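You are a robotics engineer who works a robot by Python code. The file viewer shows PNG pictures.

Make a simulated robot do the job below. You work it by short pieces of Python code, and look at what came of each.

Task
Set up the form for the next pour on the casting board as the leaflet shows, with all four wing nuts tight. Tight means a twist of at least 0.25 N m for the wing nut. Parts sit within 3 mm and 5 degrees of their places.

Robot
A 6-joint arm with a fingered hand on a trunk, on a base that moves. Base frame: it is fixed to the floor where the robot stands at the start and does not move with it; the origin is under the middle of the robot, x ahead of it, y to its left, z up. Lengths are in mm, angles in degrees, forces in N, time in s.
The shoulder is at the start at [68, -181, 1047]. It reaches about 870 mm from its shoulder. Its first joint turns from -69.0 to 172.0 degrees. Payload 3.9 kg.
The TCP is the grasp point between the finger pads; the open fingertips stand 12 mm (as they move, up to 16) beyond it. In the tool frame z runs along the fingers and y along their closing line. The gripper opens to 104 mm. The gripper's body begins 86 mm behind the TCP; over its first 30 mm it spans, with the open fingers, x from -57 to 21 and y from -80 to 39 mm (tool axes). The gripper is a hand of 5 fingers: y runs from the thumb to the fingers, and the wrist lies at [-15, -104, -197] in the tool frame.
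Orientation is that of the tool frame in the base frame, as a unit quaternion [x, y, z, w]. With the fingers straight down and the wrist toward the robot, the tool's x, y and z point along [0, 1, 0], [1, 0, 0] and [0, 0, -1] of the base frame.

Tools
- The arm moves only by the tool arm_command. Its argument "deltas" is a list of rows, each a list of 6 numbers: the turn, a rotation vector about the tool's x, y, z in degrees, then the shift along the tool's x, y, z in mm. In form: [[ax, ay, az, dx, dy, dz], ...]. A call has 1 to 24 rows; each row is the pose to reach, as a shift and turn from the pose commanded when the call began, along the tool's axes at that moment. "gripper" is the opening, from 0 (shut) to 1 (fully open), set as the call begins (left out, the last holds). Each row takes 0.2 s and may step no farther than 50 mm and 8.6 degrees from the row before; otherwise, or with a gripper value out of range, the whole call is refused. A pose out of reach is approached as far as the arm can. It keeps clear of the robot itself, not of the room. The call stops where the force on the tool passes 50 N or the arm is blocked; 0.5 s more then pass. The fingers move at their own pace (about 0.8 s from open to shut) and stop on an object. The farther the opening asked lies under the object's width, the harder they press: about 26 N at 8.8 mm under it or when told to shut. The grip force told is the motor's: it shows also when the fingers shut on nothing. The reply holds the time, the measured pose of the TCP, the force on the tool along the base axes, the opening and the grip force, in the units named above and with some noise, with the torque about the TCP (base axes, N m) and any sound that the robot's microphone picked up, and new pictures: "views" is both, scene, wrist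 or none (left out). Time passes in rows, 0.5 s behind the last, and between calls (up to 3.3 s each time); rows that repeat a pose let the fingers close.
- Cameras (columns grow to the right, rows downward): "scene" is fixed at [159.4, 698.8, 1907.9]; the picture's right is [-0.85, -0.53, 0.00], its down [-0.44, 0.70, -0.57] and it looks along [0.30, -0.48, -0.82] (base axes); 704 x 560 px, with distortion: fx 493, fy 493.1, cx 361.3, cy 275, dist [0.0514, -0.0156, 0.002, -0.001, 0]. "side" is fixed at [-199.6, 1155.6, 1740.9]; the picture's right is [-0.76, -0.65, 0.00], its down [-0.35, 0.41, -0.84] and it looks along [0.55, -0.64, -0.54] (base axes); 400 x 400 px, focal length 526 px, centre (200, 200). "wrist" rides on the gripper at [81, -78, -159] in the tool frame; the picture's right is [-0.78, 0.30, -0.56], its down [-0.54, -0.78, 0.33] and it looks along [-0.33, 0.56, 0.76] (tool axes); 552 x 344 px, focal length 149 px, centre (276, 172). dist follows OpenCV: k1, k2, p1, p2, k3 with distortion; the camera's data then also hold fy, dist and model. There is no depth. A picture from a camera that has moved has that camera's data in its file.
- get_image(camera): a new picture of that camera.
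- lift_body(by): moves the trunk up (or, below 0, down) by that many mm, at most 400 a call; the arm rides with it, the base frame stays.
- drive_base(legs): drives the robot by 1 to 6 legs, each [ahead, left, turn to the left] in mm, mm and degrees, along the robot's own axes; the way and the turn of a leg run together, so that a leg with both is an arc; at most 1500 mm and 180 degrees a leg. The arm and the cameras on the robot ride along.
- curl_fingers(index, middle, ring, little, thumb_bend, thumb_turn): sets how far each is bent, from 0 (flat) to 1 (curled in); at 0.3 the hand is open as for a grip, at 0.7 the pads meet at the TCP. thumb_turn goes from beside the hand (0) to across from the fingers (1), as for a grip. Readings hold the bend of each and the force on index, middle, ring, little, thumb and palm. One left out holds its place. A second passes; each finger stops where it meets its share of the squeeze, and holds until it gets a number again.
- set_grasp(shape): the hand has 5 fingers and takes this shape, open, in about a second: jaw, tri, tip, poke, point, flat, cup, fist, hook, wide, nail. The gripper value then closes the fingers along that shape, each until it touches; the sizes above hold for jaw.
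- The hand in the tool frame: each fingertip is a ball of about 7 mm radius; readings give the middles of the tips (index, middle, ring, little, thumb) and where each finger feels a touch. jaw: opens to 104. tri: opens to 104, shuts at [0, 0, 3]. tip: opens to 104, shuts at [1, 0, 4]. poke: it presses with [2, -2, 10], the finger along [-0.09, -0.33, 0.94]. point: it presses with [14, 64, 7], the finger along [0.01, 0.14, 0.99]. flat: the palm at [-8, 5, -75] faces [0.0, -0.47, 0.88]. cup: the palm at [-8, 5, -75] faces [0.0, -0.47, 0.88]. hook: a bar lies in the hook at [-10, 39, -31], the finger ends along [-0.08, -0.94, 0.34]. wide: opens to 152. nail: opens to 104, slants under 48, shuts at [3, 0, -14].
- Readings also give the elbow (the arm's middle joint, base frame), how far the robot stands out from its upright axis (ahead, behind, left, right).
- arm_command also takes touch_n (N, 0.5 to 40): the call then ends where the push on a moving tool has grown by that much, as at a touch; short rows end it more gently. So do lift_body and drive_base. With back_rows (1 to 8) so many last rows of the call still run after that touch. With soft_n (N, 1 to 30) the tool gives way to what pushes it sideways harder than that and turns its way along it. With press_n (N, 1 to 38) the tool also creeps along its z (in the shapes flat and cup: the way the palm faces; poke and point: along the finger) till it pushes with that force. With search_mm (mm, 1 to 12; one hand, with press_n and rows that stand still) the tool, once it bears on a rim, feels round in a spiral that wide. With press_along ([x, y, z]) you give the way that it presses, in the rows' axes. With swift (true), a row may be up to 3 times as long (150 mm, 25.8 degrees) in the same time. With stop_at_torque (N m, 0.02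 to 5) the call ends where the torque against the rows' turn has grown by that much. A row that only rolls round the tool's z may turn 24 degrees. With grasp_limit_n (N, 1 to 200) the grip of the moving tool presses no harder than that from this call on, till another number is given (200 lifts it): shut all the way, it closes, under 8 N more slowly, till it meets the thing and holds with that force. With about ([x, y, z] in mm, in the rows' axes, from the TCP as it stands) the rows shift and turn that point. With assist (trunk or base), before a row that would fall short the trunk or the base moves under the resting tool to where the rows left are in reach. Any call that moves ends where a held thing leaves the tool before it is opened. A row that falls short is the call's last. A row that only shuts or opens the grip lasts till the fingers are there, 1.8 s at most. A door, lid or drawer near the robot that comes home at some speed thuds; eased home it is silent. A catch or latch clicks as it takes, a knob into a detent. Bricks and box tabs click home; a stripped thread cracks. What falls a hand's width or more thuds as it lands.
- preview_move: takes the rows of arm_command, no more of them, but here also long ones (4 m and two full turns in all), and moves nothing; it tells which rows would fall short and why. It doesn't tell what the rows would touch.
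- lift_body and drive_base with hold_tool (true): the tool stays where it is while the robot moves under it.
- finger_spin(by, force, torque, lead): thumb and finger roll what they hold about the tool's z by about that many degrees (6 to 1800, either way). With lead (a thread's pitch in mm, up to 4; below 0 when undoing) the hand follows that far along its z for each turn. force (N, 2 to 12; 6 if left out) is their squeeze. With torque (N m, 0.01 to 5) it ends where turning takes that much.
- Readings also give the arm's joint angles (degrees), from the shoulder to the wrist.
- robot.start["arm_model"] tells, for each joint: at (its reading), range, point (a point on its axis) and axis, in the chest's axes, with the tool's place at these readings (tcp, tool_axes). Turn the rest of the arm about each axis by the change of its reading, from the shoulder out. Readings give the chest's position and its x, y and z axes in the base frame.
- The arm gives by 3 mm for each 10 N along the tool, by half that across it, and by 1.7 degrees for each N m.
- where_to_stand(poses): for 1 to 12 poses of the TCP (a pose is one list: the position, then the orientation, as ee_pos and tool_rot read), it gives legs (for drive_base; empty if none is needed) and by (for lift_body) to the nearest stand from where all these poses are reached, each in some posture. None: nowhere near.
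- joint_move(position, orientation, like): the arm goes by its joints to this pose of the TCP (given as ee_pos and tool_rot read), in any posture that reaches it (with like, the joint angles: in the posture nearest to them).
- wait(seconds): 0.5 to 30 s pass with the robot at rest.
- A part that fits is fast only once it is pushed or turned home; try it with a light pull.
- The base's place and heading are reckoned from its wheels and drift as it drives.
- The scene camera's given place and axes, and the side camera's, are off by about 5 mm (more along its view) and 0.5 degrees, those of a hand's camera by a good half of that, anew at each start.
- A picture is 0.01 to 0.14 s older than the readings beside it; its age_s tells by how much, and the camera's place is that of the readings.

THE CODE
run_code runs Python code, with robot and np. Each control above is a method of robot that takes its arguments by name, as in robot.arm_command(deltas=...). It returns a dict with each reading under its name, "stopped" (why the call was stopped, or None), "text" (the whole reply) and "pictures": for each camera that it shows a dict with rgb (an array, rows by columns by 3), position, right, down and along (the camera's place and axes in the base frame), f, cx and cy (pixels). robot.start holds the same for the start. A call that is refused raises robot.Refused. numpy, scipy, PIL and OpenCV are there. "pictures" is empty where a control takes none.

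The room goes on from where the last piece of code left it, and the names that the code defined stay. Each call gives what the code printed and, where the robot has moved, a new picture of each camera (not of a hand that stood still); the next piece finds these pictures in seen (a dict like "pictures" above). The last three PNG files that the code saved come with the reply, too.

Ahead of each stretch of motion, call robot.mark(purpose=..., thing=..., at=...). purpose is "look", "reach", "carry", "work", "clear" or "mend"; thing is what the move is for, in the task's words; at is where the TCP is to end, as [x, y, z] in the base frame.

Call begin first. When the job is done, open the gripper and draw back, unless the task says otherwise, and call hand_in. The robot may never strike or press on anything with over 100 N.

Request:
begin()

```text
The code runs in /workdir/runs/start0.
t: 0.0
ee_pos: [228.9, -375.7, 1216.4]
tool_rot: [0.707, 0.707, 0.0, 0.001]
wrist_force: [-0.6, -0.5, -0.5]
moment: [-0.01, -0.01, 0.02]
finger_gap: 103.7
grasp_force: 0.2
shape: jaw
bend: [0.3, 0.3, 0.3, 0.3, 0.3, 0.97]
finger forces: [0.0, 0.0, 0.0, 0.1, 0.0, 0.0]
fingertips: [[6.3, 58.2, 3.0], [-10.7, 58.9, 4.4], [-28.8, 59.0, -0.5], [-43.6, 57.4, -19.6], [0.6, -58.9, 2.1]]
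joint angles: [67.2, 140.1, 0.0, 115.7, 142.1, -87.3, 16.1]
elbow: [-120.9, -393.5, 1218.8]
trunk travel left (down, up): [-165.0, 292.0]
robot x, y, heading: [2.0, -0.2, 0.1]
stands out: [305.0, 309.0, 294.0, 473.0]
chest position: [29.2, -2.6, 1054.8]
chest axes: [[0.9752, 0.0007, -0.2212], [0.0, 1.0, 0.0033], [0.2212, -0.0032, 0.9752]]
at 0 s; pictures: scene, wrist, side
```

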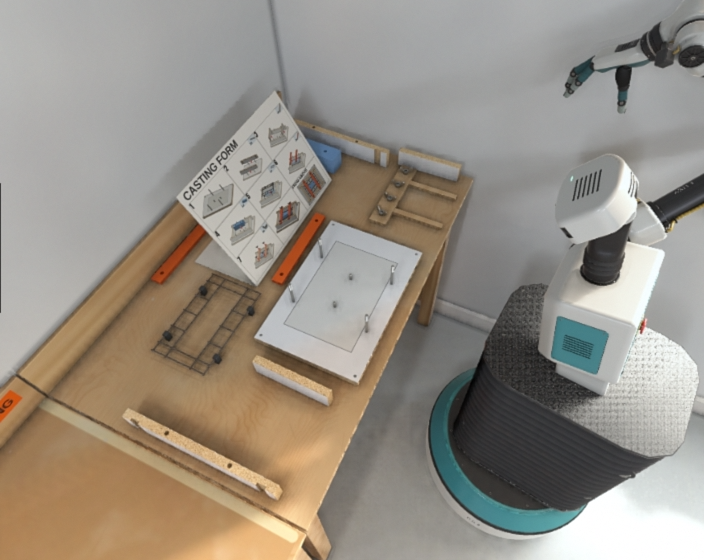

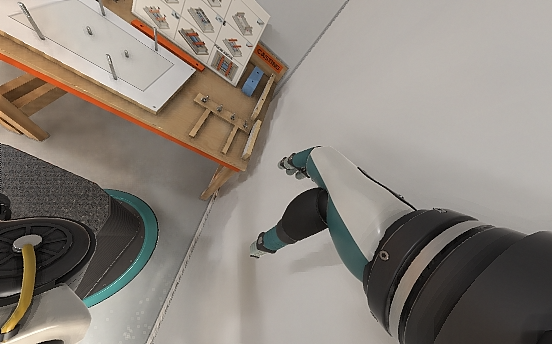

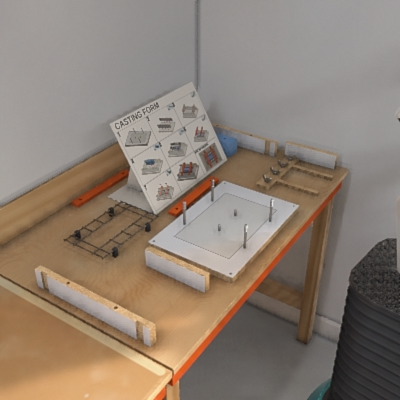

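```python
from PIL import Image
import cv2, json
print(robot.start.keys())
for k,v in robot.start.items():
    if k not in('pictures','text'): print(k,v)
for c,p in robot.start['pictures'].items():
    print(c,{k:(v if k!='rgb' else v.shape) for k,v in p.items()})
def crop(p,x0,y0,x1,y1,s,name):
    im=p['rgb'] if isinstance(p,dict) else p
    c=cv2.resize(np.ascontiguousarray(im[y0:y1,x0:x1]),None,fx=s,fy=s,interpolation=cv2.INTER_CUBIC)
    Image.fromarray(c).save(name)
P=robot.start['pictures']
crop(P['scene'],170,80,345,295,6,'a.png')
crop(P['scene'],240,110,480,410,4,'b.png')
crop(P['side'],20,70,360,360,4,'c.png')
```

```text
dict_keys(['stopped', 'text', 't', 'ee_pos', 'tool_rot', 'wrist_force', 'moment', 'finger_gap', 'grasp_force', 'shape', 'bend', 'finger forces', 'fingertips', 'joint angles', 'elbow', 'trunk travel left (down, up)', 'robot x, y, heading', 'stands out', 'chest position', 'chest axes', 'pictures', 'arm_model'])
stopped None
t 0.0
ee_pos [228.9, -375.7, 1216.4]
tool_rot [0.707, 0.707, 0.0, 0.001]
wrist_force [-0.6, -0.5, -0.5]
moment [-0.01, -0.01, 0.02]
finger_gap 103.7
grasp_force 0.2
shape jaw
bend [0.3, 0.3, 0.3, 0.3, 0.3, 0.97]
finger forces [0.0, 0.0, 0.0, 0.1, 0.0, 0.0]
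fingertips [[6.3, 58.2, 3.0], [-10.7, 58.9, 4.4], [-28.8, 59.0, -0.5], [-43.6, 57.4, -19.6], [0.6, -58.9, 2.1]]
joint angles [67.2, 140.1, 0.0, 115.7, 142.1, -87.3, 16.1]
elbow [-120.9, -393.5, 1218.8]
trunk travel left (down, up) [-165.0, 292.0]
robot x, y, heading [2.0, -0.2, 0.1]
stands out [305.0, 309.0, 294.0, 473.0]
chest position [29.2, -2.6, 1054.8]
chest axes [[0.9752, 0.0007, -0.2212], [0.0, 1.0, 0.0033], [0.2212, -0.0032, 0.9752]]
arm_model {'at': [67.22, 140.1, 0.0, 115.7, 142.08, -87.26, 16.05], 'range': [[-66.0, 170.0], [-23.0, 147.0], [0.0, 0.0], [2.0, 144.0], [-164.0, 164.0], [-115.0, 115.0], [-172.0, 172.0]], 'point': [[39.6, -108.1, 1.4], [39.6, -177.8, 1.6], [-30.7, -241.4, 31.3], [-183.1, -389.5, 128.1], [-133.5, -379.6, 216.1], [12.6, -381.1, 374.0], [54.6, -381.4, 338.5]], 'axis': [[-0.0007, -1.0, 0.0032], [-0.3872, -0.0027, -0.922], [0.0, 0.0, 0.0], [-0.5908, 0.7684, 0.2459], [0.6559, 0.28, 0.701], [0.1773, -0.9598, 0.2175], [0.7642, -0.005, -0.6449]], 'slides': [False, False, False, False, False, False, False], 'tcp': [158.3, -367.4, 204.8], 'tool_axes': [[0.0011, 1.0, -0.0064], [0.975, 0.0003, 0.2222], [0.2222, -0.0065, -0.975]]}
scene {'position': array([ 159.4,  698.8, 1907.9]), 'right': array([-0.847 , -0.5316,  0.    ]), 'down': array([-0.4373,  0.6967, -0.5686]), 'along': array([ 0.3023, -0.4816, -0.8226]), 'f': 493.0, 'cx': 361.3, 'cy': 275.0, 'fy': 493.1, 'dist': array([ 0.0514, -0.0156,  0.002 , -0.001 ,  0.    ]), 'model': 'radial', 'age_s': 0.042, 'rgb': (560, 704, 3)}
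wrist {'position': array([ 150.9, -293.7, 1375.3]), 'right': array([ 0.2952, -0.7762,  0.5571]), 'down': array([-0.777 , -0.5343, -0.3328]), 'along': array([ 0.556 , -0.3347, -0.7608]), 'f': 149.1, 'cx': 276.0, 'cy': 172.0, 'age_s': 0.045, 'rgb': (344, 552, 3)}
side {'position': array([-199.6, 1155.6, 1740.9]), 'right': array([-0.7558, -0.6548,  0.    ]), 'down': array([-0.3525,  0.4069, -0.8427]), 'along': array([ 0.5518, -0.637 , -0.5383]), 'f': 525.7, 'cx': 200.0, 'cy': 200.0, 'age_s': 0.051, 'rgb': (400, 400, 3)}
at 0 s; pictures: a.png, b.png, c.png
```

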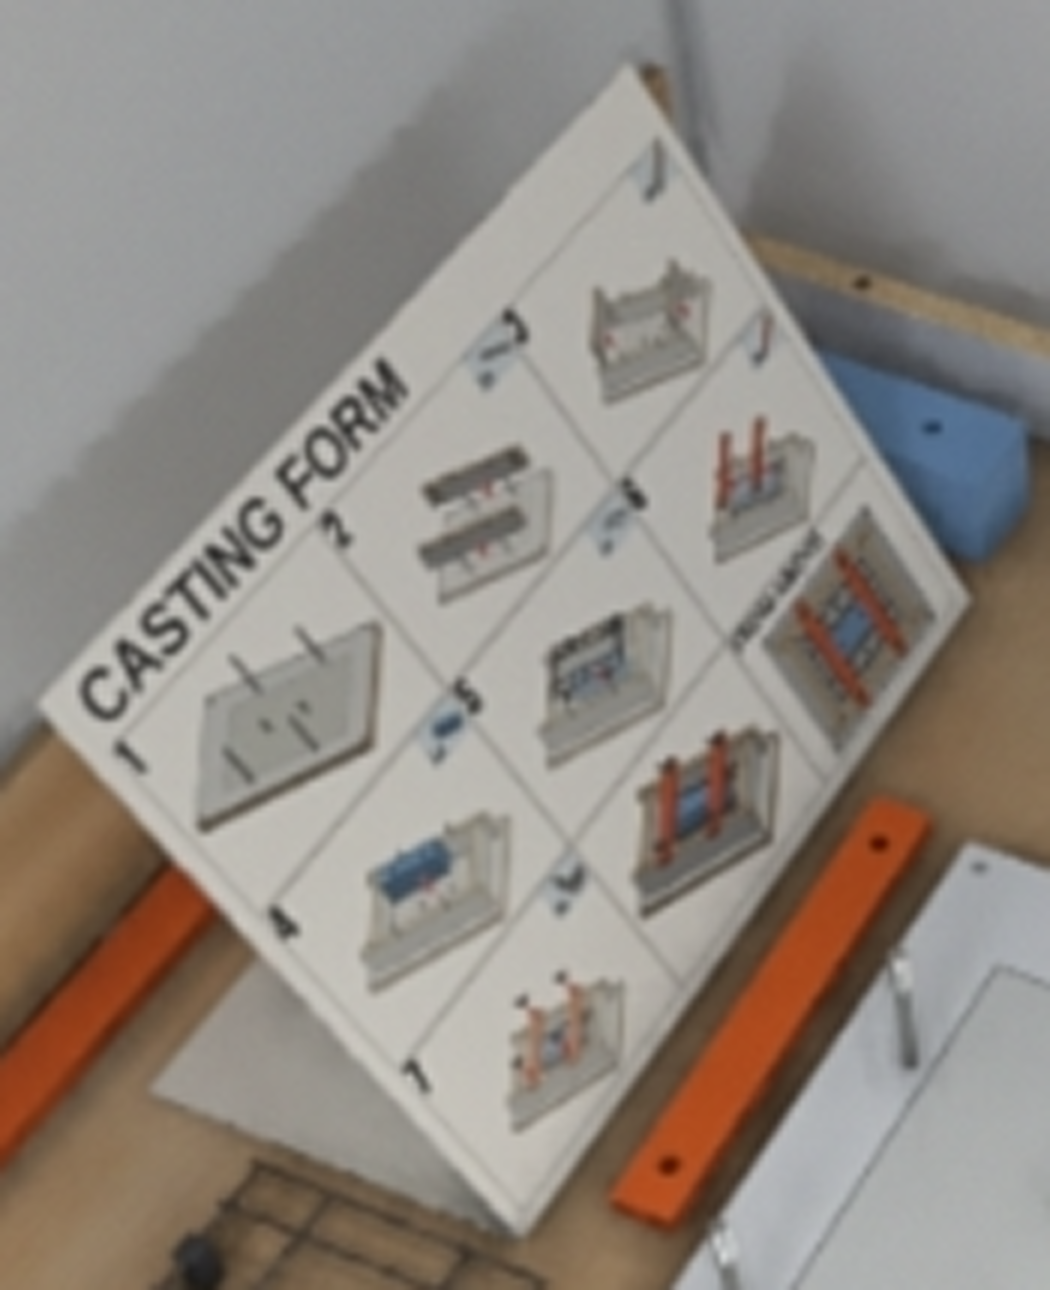

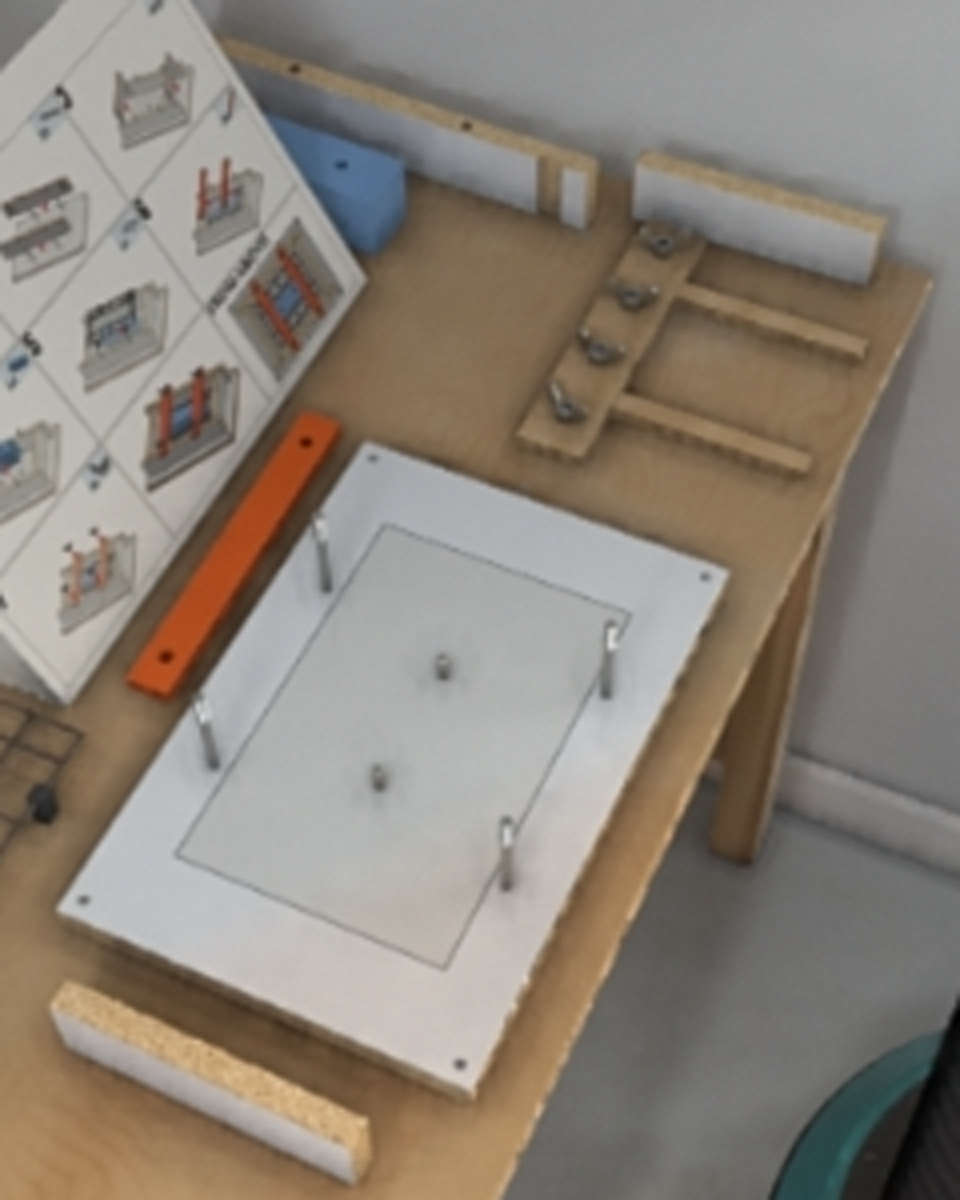

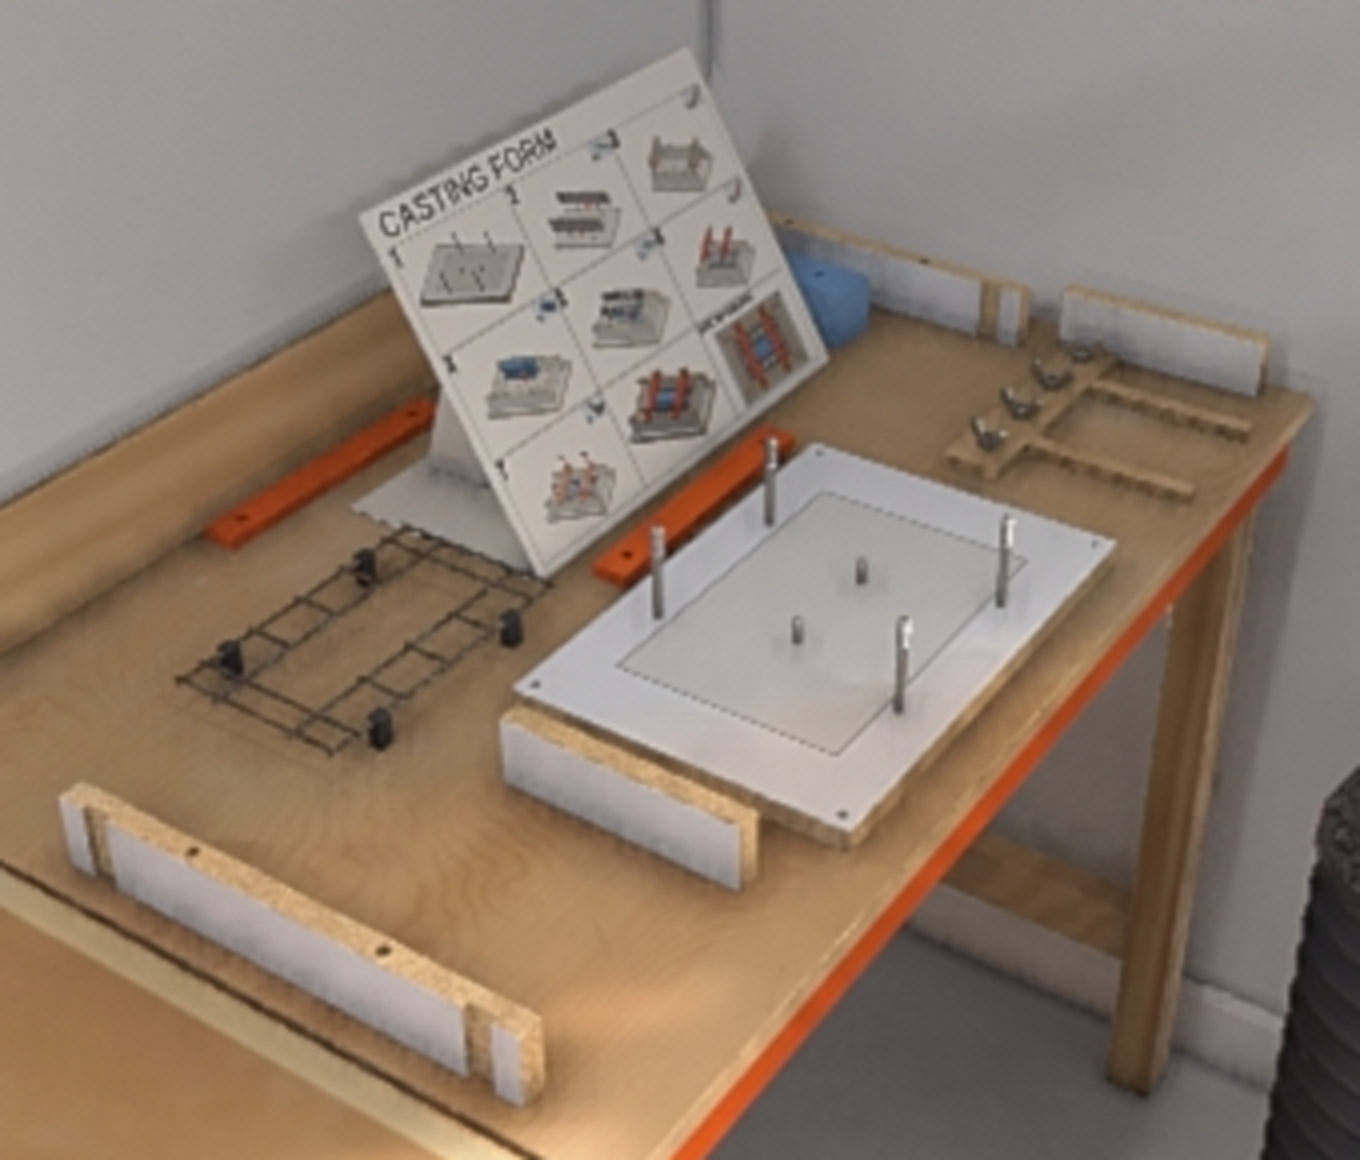

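```python
import time
def grab(cam,n=8):
    ims=[];p=None
    for i in range(n):
        r=robot.get_image(camera=cam)
        p=r['pictures'][cam] if 'pictures' in r else r
        ims.append(p['rgb'].astype(np.float32))
    q=dict(p); q['f32']=np.mean(ims,0); q['rgb']=np.clip(q['f32']+.5,0,255).astype(np.uint8)
    return q
t0=time.time()
r=robot.get_image(camera='scene'); print(r.keys()); print(r.get('text'))
S0=grab('scene',12); D0=grab('side',12); W0=grab('wrist',12)
print(time.time()-t0)
def crop(p,x0,y0,x1,y1,s,name,grid=0):
    im=p['rgb'] if isinstance(p,dict) else p
    c=cv2.resize(np.ascontiguousarray(im[y0:y1,x0:x1]),None,fx=s,fy=s,interpolation=cv2.INTER_LANCZOS4)
    if grid:
        for x in range((x0//grid+1)*grid,x1,grid):
            X=int((x-x0+.5)*s); cv2.line(c,(X,0),(X,8),(255,0,0),1); cv2.putText(c,str(x),(X-12,20),0,.4,(255,0,0),1)
        for y in range((y0//grid+1)*grid,y1,grid):
            Y=int((y-y0+.5)*s); cv2.line(c,(0,Y),(8,Y),(255,0,0),1); cv2.putText(c,str(y),(10,Y+4),0,.4,(255,0,0),1)
    if name: Image.fromarray(c).save(name)
    return c
crop(W0,90,0,300,180,6,'a.png')
crop(S0,110,260,350,510,5,'b.png')
crop(S0,290,110,480,240,7,'c.png')
```

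```text
dict_keys(['stopped', 'text', 'taken', 'pictures'])
taken
14.015133142471313
at 0 s; pictures: a.png, b.png, c.png
```

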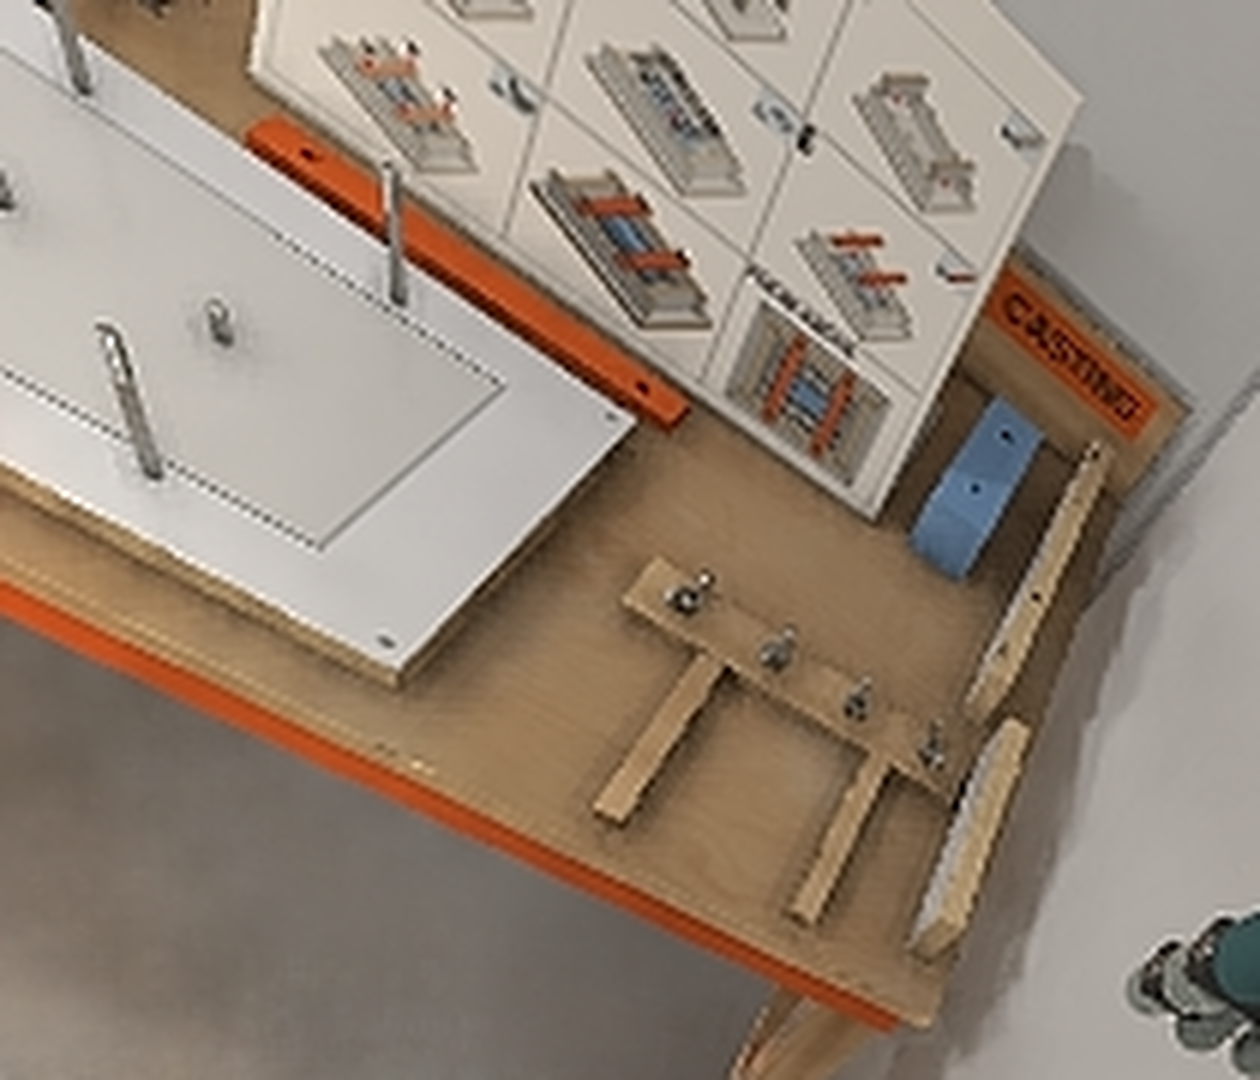

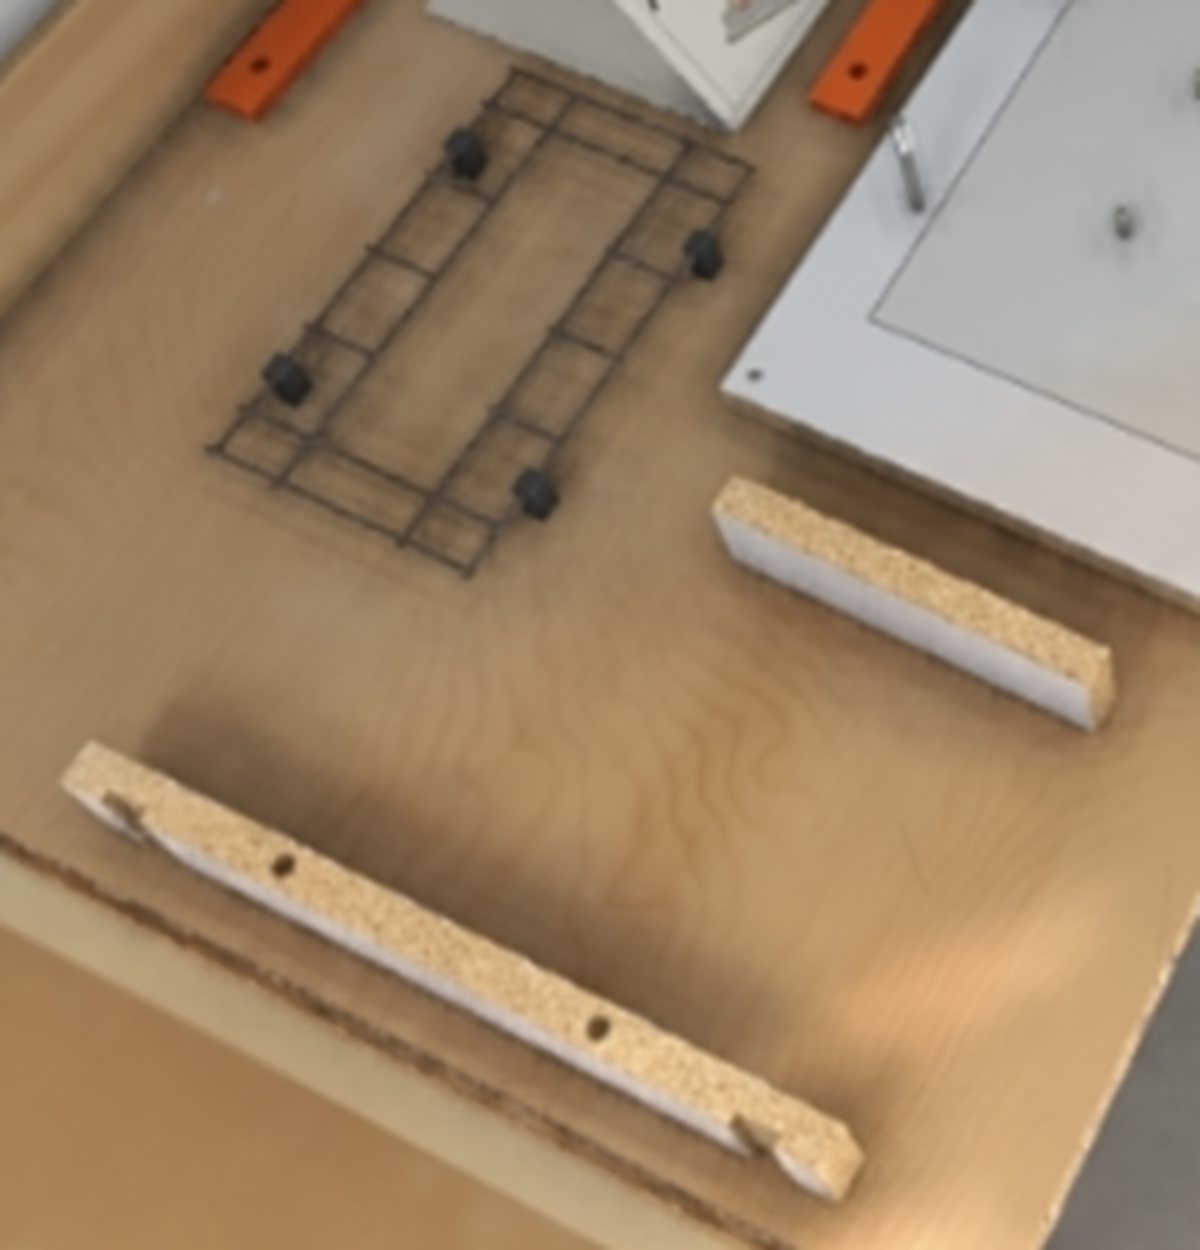

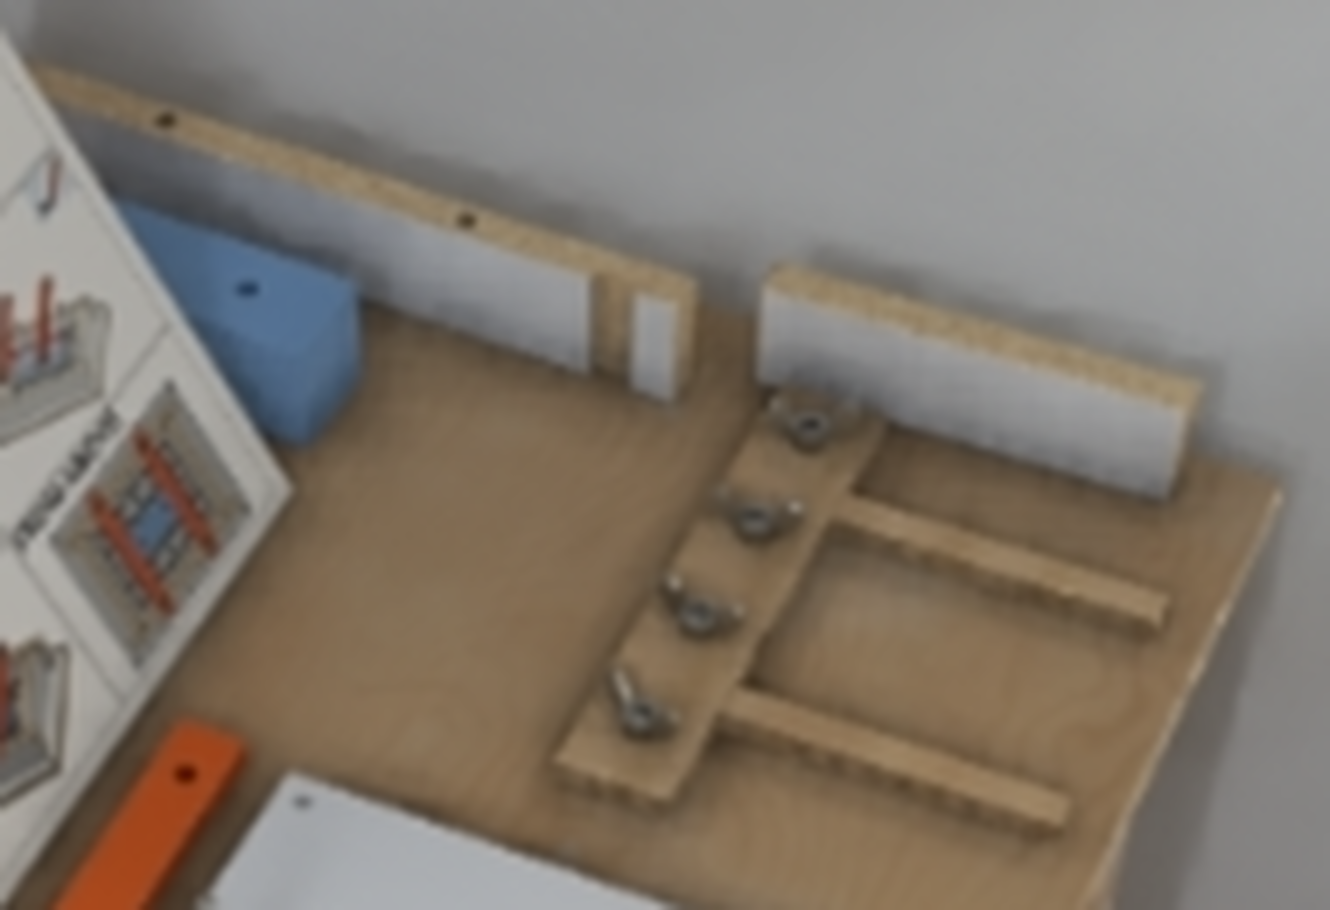

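```python
from scipy.spatial.transform import Rotation as Rot
from scipy.optimize import least_squares
np.set_printoptions(precision=2,suppress=True,linewidth=160)
def camR(p):
    R=np.array([p['right'],p['down'],p['along']],float)
    U,_,Vt=np.linalg.svd(R); return U@Vt
def proj(p,X):
    X=np.atleast_2d(np.array(X,float)); c=(X-p['position'])@camR(p).T
    x=c[:,0]/c[:,2]; y=c[:,1]/c[:,2]
    if 'dist' in p:
        k1,k2,p1,p2,k3=p['dist']; r2=x*x+y*y; d=1+k1*r2+k2*r2**2+k3*r2**3
        x,y=x*d+2*p1*x*y+p2*(r2+2*x*x), y*d+p1*(r2+2*y*y)+2*p2*x*y
    return np.stack([p['f']*x+p['cx'],p.get('fy',p['f'])*y+p['cy']],1)
def ray(p,uv):
    u,v=uv; x=(u-p['cx'])/p['f']; y=(v-p['cy'])/p.get('fy',p['f'])
    if 'dist' in p:
        k1,k2,p1,p2,k3=p['dist']; x0,y0=x,y
        for i in range(20):
            r2=x*x+y*y; d=1+k1*r2+k2*r2**2+k3*r2**3
            x,y=(x0-2*p1*x*y-p2*(r2+2*x*x))/d,(y0-p1*(r2+2*y*y)-2*p2*x*y)/d
    d=camR(p).T@np.array([x,y,1.]); return d/np.linalg.norm(d)
def onz(p,uv,z):
    d=ray(p,uv); return p['position']+d*(z-p['position'][2])/d[2]
def tri(*obs):
    A=np.zeros((3,3));b=np.zeros(3)
    for p,uv in obs:
        d=ray(p,uv); M=np.eye(3)-np.outer(d,d); A+=M; b+=M@p['position']
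    X=np.linalg.solve(A,b)
    return X,[ (proj(p,X)[0]-uv).round(2).tolist() for p,uv in obs]
def blob(p,uv,r=3,ch=None,sign=1):
    im=p['f32'] if 'f32' in p else p['rgb'].astype(np.float32)
    g=im.mean(2) if ch is None else im[...,ch]
    u,v=uv
    for it in range(3):
        iu,iv=int(round(u)),int(round(v))
        w=g[iv-r:iv+r+1,iu-r:iu+r+1]*sign
        bg=np.median(w); d=np.clip(bg-w,0,None); d=np.clip(d-0.25*d.max(),0,None)
        yy,xx=np.mgrid[iv-r:iv+r+1,iu-r:iu+r+1]
        u,v=(d*xx).sum()/d.sum(),(d*yy).sum()/d.sum()
    return np.array([u,v])
def cv(x0,y0,s,X,Y): return np.array([x0+(X+.5)/s-.5,y0+(Y+.5)/s-.5])
crop(W0,0,0,180,130,7,'a.png',10)
crop(D0,130,160,310,300,7,'b.png',10)
crop(S0,245,205,430,395,6,'c.png',10)
```

```text
at 0 s; pictures: a.png, b.png, c.png
```

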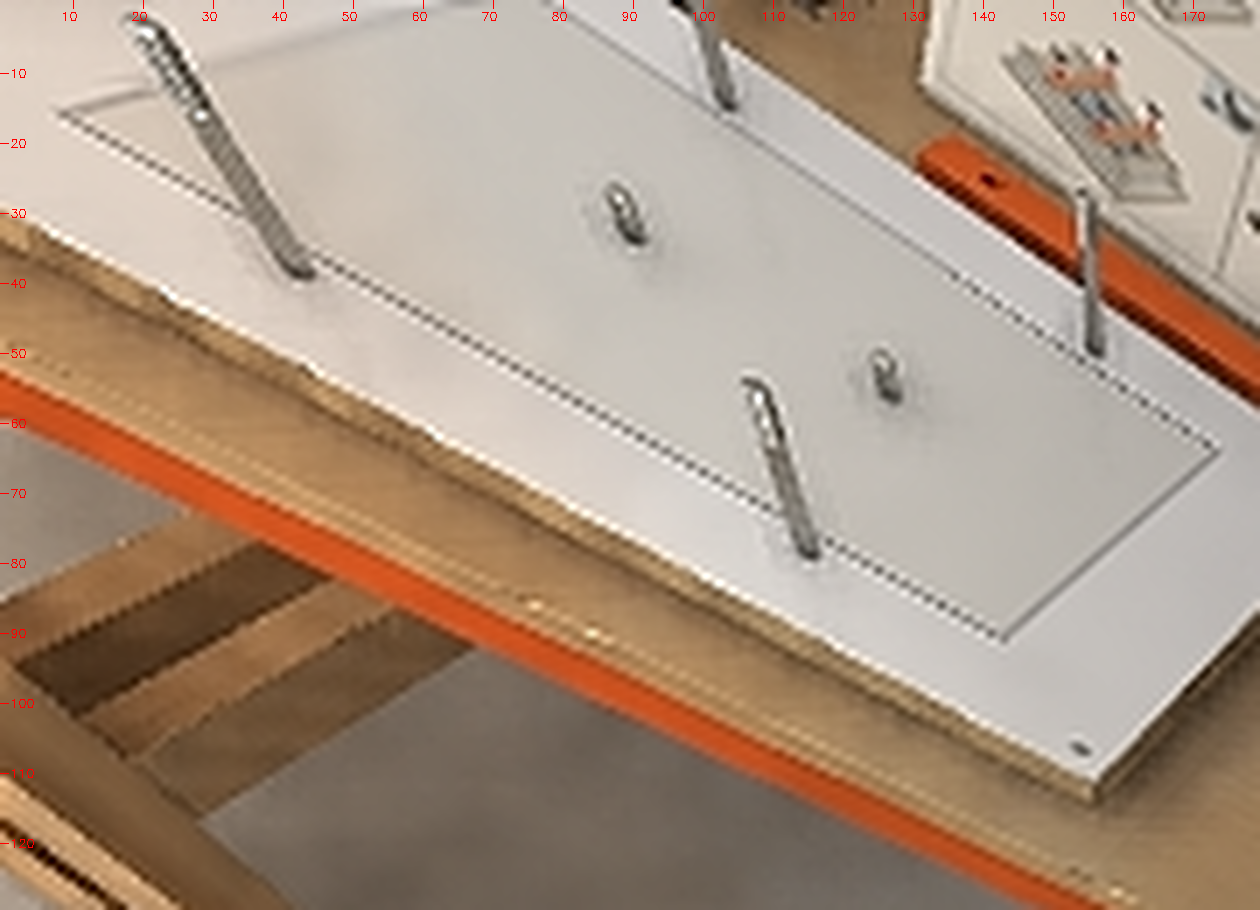

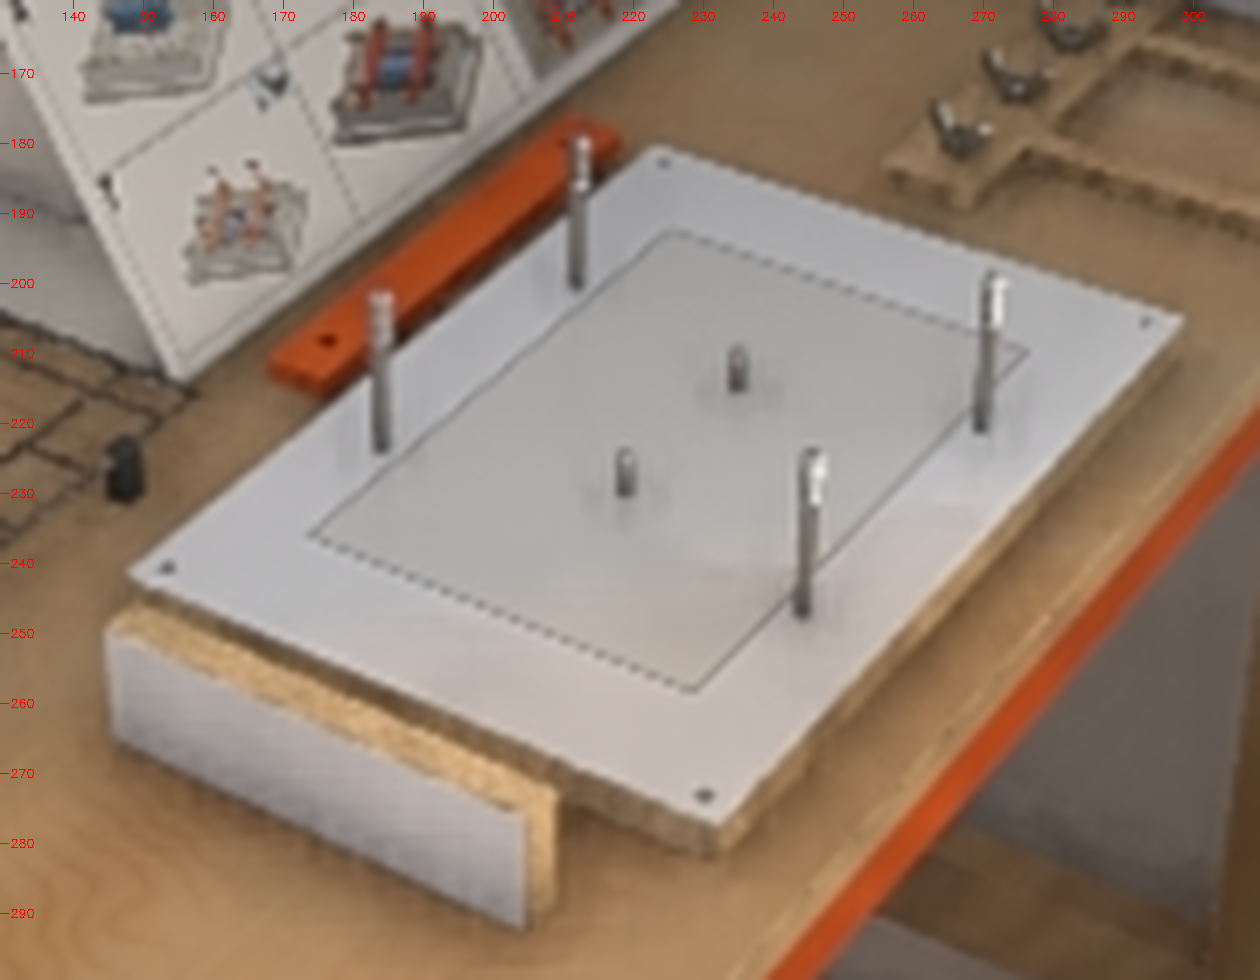

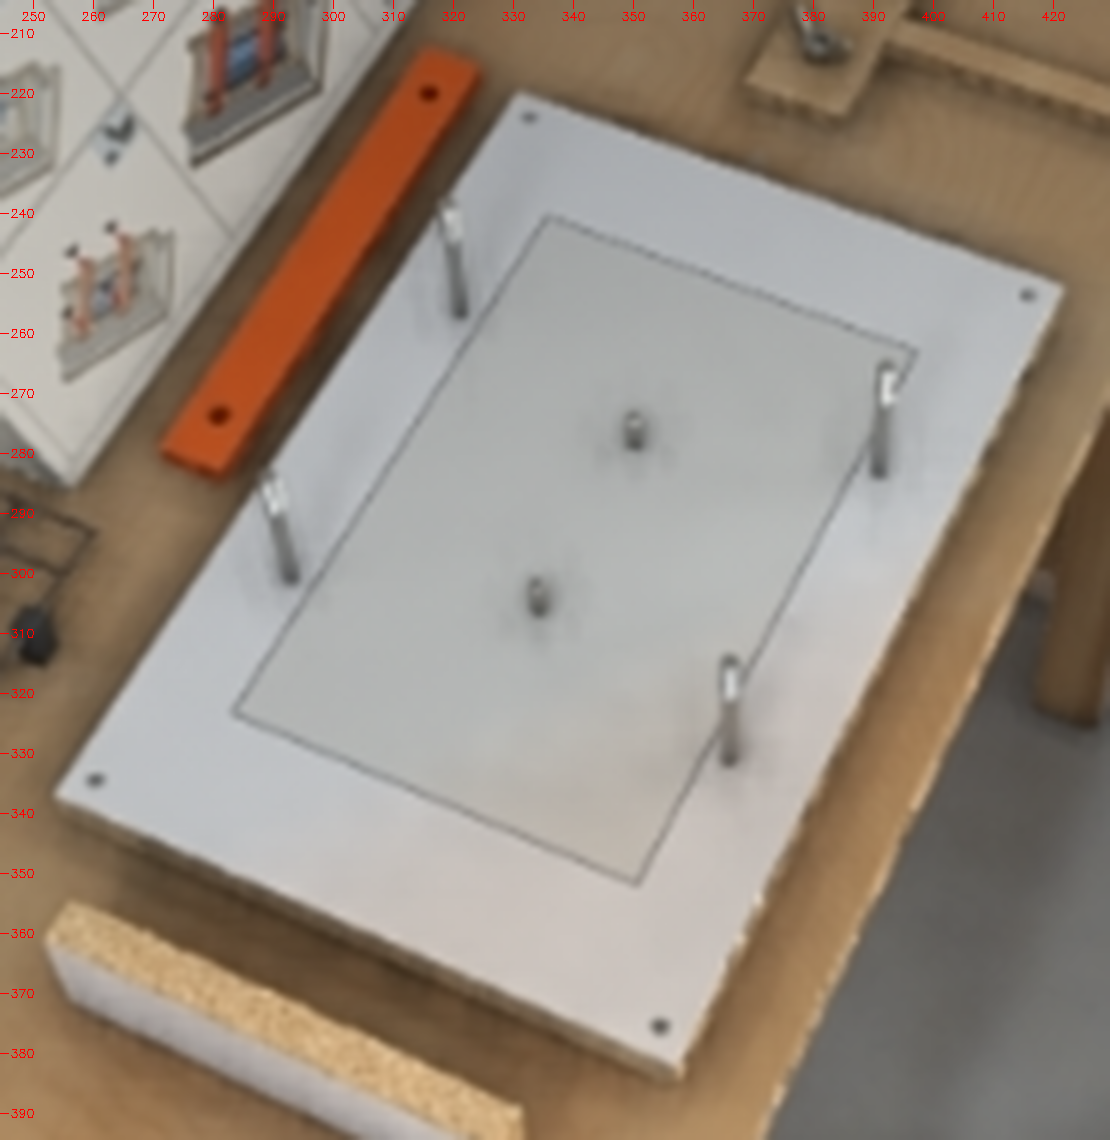

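```python
OB=[]
def add(name,cam,uv): OB.append((name,cam,np.array(uv,float)))
CAM={'S':S0,'D':D0,'W':W0}
s=lambda X,Y: cv(245,205,6,X,Y); d=lambda X,Y: cv(130,160,7,X,Y); w=lambda X,Y: cv(0,0,7,X,Y); w2=lambda X,Y: cv(90,0,6,X,Y)
for n,a,b,c in [('scFR',s(529,117),d(663,162),w2(611,416)),('scNR',s(1027,295),d(1146,322),w(1080,748)),('scNL',s(660,1026),d(704,795),None),('scFL',s(95,780),d(167,568),None),
   ('b1L',s(219,414),d(327,340),w(990,179)),('b1R',s(429,93),None,w2(642,387))]:
    for k,uv in zip('SDW',(a,b,c)):
        if uv is not None:
            u2=blob(CAM[k],uv,2,ch=0); print(n,k,uv,u2); add(n,k,u2 if np.linalg.norm(u2-uv)<.5 else uv)
for n,a,b,c in [('lnFR',s(549,214),d(672,230),w(1218,452)),('lnNR',s(917,351),d(1027,352),w(1003,639)),('lnNL',s(638,885),d(695,692),w(58,114)),('lnFL',s(233,712),d(309,536),None),
  ('rbFR',s(460,314),d(577,286),w(1096,350)),('rbFL',s(291,578),d(381,449),w(728,104)),('rbNR',s(879,472),d(980,429),w(808,553)),('rbNL',s(730,761),d(802,613),w(300,270)),
  ('rtFR',s(447,200),d(580,140),w(1083,192)),('rtFL',s(270,474),d(380,294),None),('rtNR',s(886,367),d(993,275),w(755,383)),('rtNL',s(730,661),d(812,453),w(146,26)),
  ('pbR',s(634,444),d(737,388),w(891,397)),('pbL',s(538,610),d(626,493),w(635,237)),('ptR',s(634,415),d(737,349),w(882,352)),('ptL',s(537,582),d(626,452),w(617,188))]:
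    for k,uv in zip('SDW',(a,b,c)):
        if uv is not None: add(n,k,uv)
names=sorted(set(o[0] for o in OB))
for n in names:
    print(n,*tri(*[(CAM[k],uv) for m,k,uv in OB if m==n]))
crop(D0,190,110,360,215,7,'a.png',10)
crop(D0,25,165,200,355,6,'b.png',10)
crop(W0,180,40,290,175,8,'c.png',10)
```

```text
scFR S [332.75 224.08] [332.77 224.18]
scFR D [224.29 182.71] [223.83 179.63]
scFR W [191.42  68.92] [193.1   66.54]
scNR S [415.75 253.75] [415.77 253.68]
scNR D [293.29 205.57] [294.38 202.59]
scNR W [153.86 106.43] [153.99 106.58]
scNL S [354.58 375.58] [354.61 375.59]
scNL D [230.14 273.14] [230.2  273.24]
scFL S [260.42 334.58] [260.44 334.53]
scFL D [153.43 240.71] [153.44 240.65]
b1L S [281.08 273.58] [281.03 273.74]
b1L D [176.29 208.14] [176.33 208.22]
b1L W [141.    25.14] [140.92  25.26]
b1R S [316.08 220.08] [316.04 220.15]
b1R W [196.58  64.08] [196.8   64.02]
b1L [724.47 194.69 861.95] [[-1.39, -0.11], [0.84, -0.31], [-0.31, 0.43]]
b1R [749.72  -3.25 865.27] [[-0.27, -0.59], [-0.36, 0.23]]
lnFL [627.71 308.9  866.16] [[-1.03, 0.08], [0.87, 0.07]]
lnFR [661.73  33.39 869.21] [[-1.44, 0.31], [0.97, -0.54], [-0.17, 0.41]]
lnNL [449.85 287.05 868.09] [[-1.36, -0.29], [0.76, -0.12], [-0.72, 0.36]]
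lnNR [485.1   11.03 868.64] [[-1.67, 0.15], [1.06, -0.51], [-0.34, 0.48]]
pbL [550.98 205.   868.2 ] [[-1.11, -0.33], [0.46, -0.32], [-0.6, 0.55]]
pbR [562.28 115.63 868.2 ] [[-1.18, -0.17], [0.73, -0.18], [-0.35, 0.32]]
ptL [551.18 204.38 888.11] [[-1.25, -0.13], [0.68, -0.33], [-0.44, 0.49]]
ptR [562.61 115.74 888.85] [[-1.48, 0.01], [0.87, -0.47], [-0.39, 0.54]]
rbFL [645.69 247.11 868.87] [[-1.36, -0.2], [0.72, -0.36], [-0.45, 0.55]]
rbFR [664.26  98.92 869.47] [[-1.33, -0.28], [0.65, -0.45], [-0.51, 0.59]]
rbNL [448.53 222.43 868.48] [[-1.43, -0.51], [0.65, -0.15], [-0.96, 0.51]]
rbNR [466.91  73.73 868.93] [[-1.42, -0.03], [0.9, -0.29], [-0.37, 0.37]]
rtFL [645.92 245.16 942.22] [[-1.04, 0.07], [0.86, 0.07]]
rtFR [663.82  98.97 945.5 ] [[-1.14, 0.58], [0.66, -0.88], [-0.12, 0.69]]
rtNL [448.84 221.51 943.61] [[-1.14, -0.12], [0.65, -0.22], [-0.51, 0.4]]
rtNR [467.59  73.86 944.69] [[-1.37, -0.1], [0.76, -0.39], [-0.52, 0.54]]
scFL [654.45 362.01 867.48] [[-0.99, 0.07], [0.82, 0.09]]
scFR [701.79 -10.11 868.98] [[-1.41, -0.08], [0.93, -0.32], [-0.29, 0.35]]
scNL [410.44 331.14 867.45] [[-0.99, 0.11], [0.88, 0.01]]
scNR [458.87 -41.25 869.15] [[-1.51, 0.14], [0.97, -0.44], [-0.3, 0.4]]
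at 0 s; pictures: a.png, b.png, c.png
```

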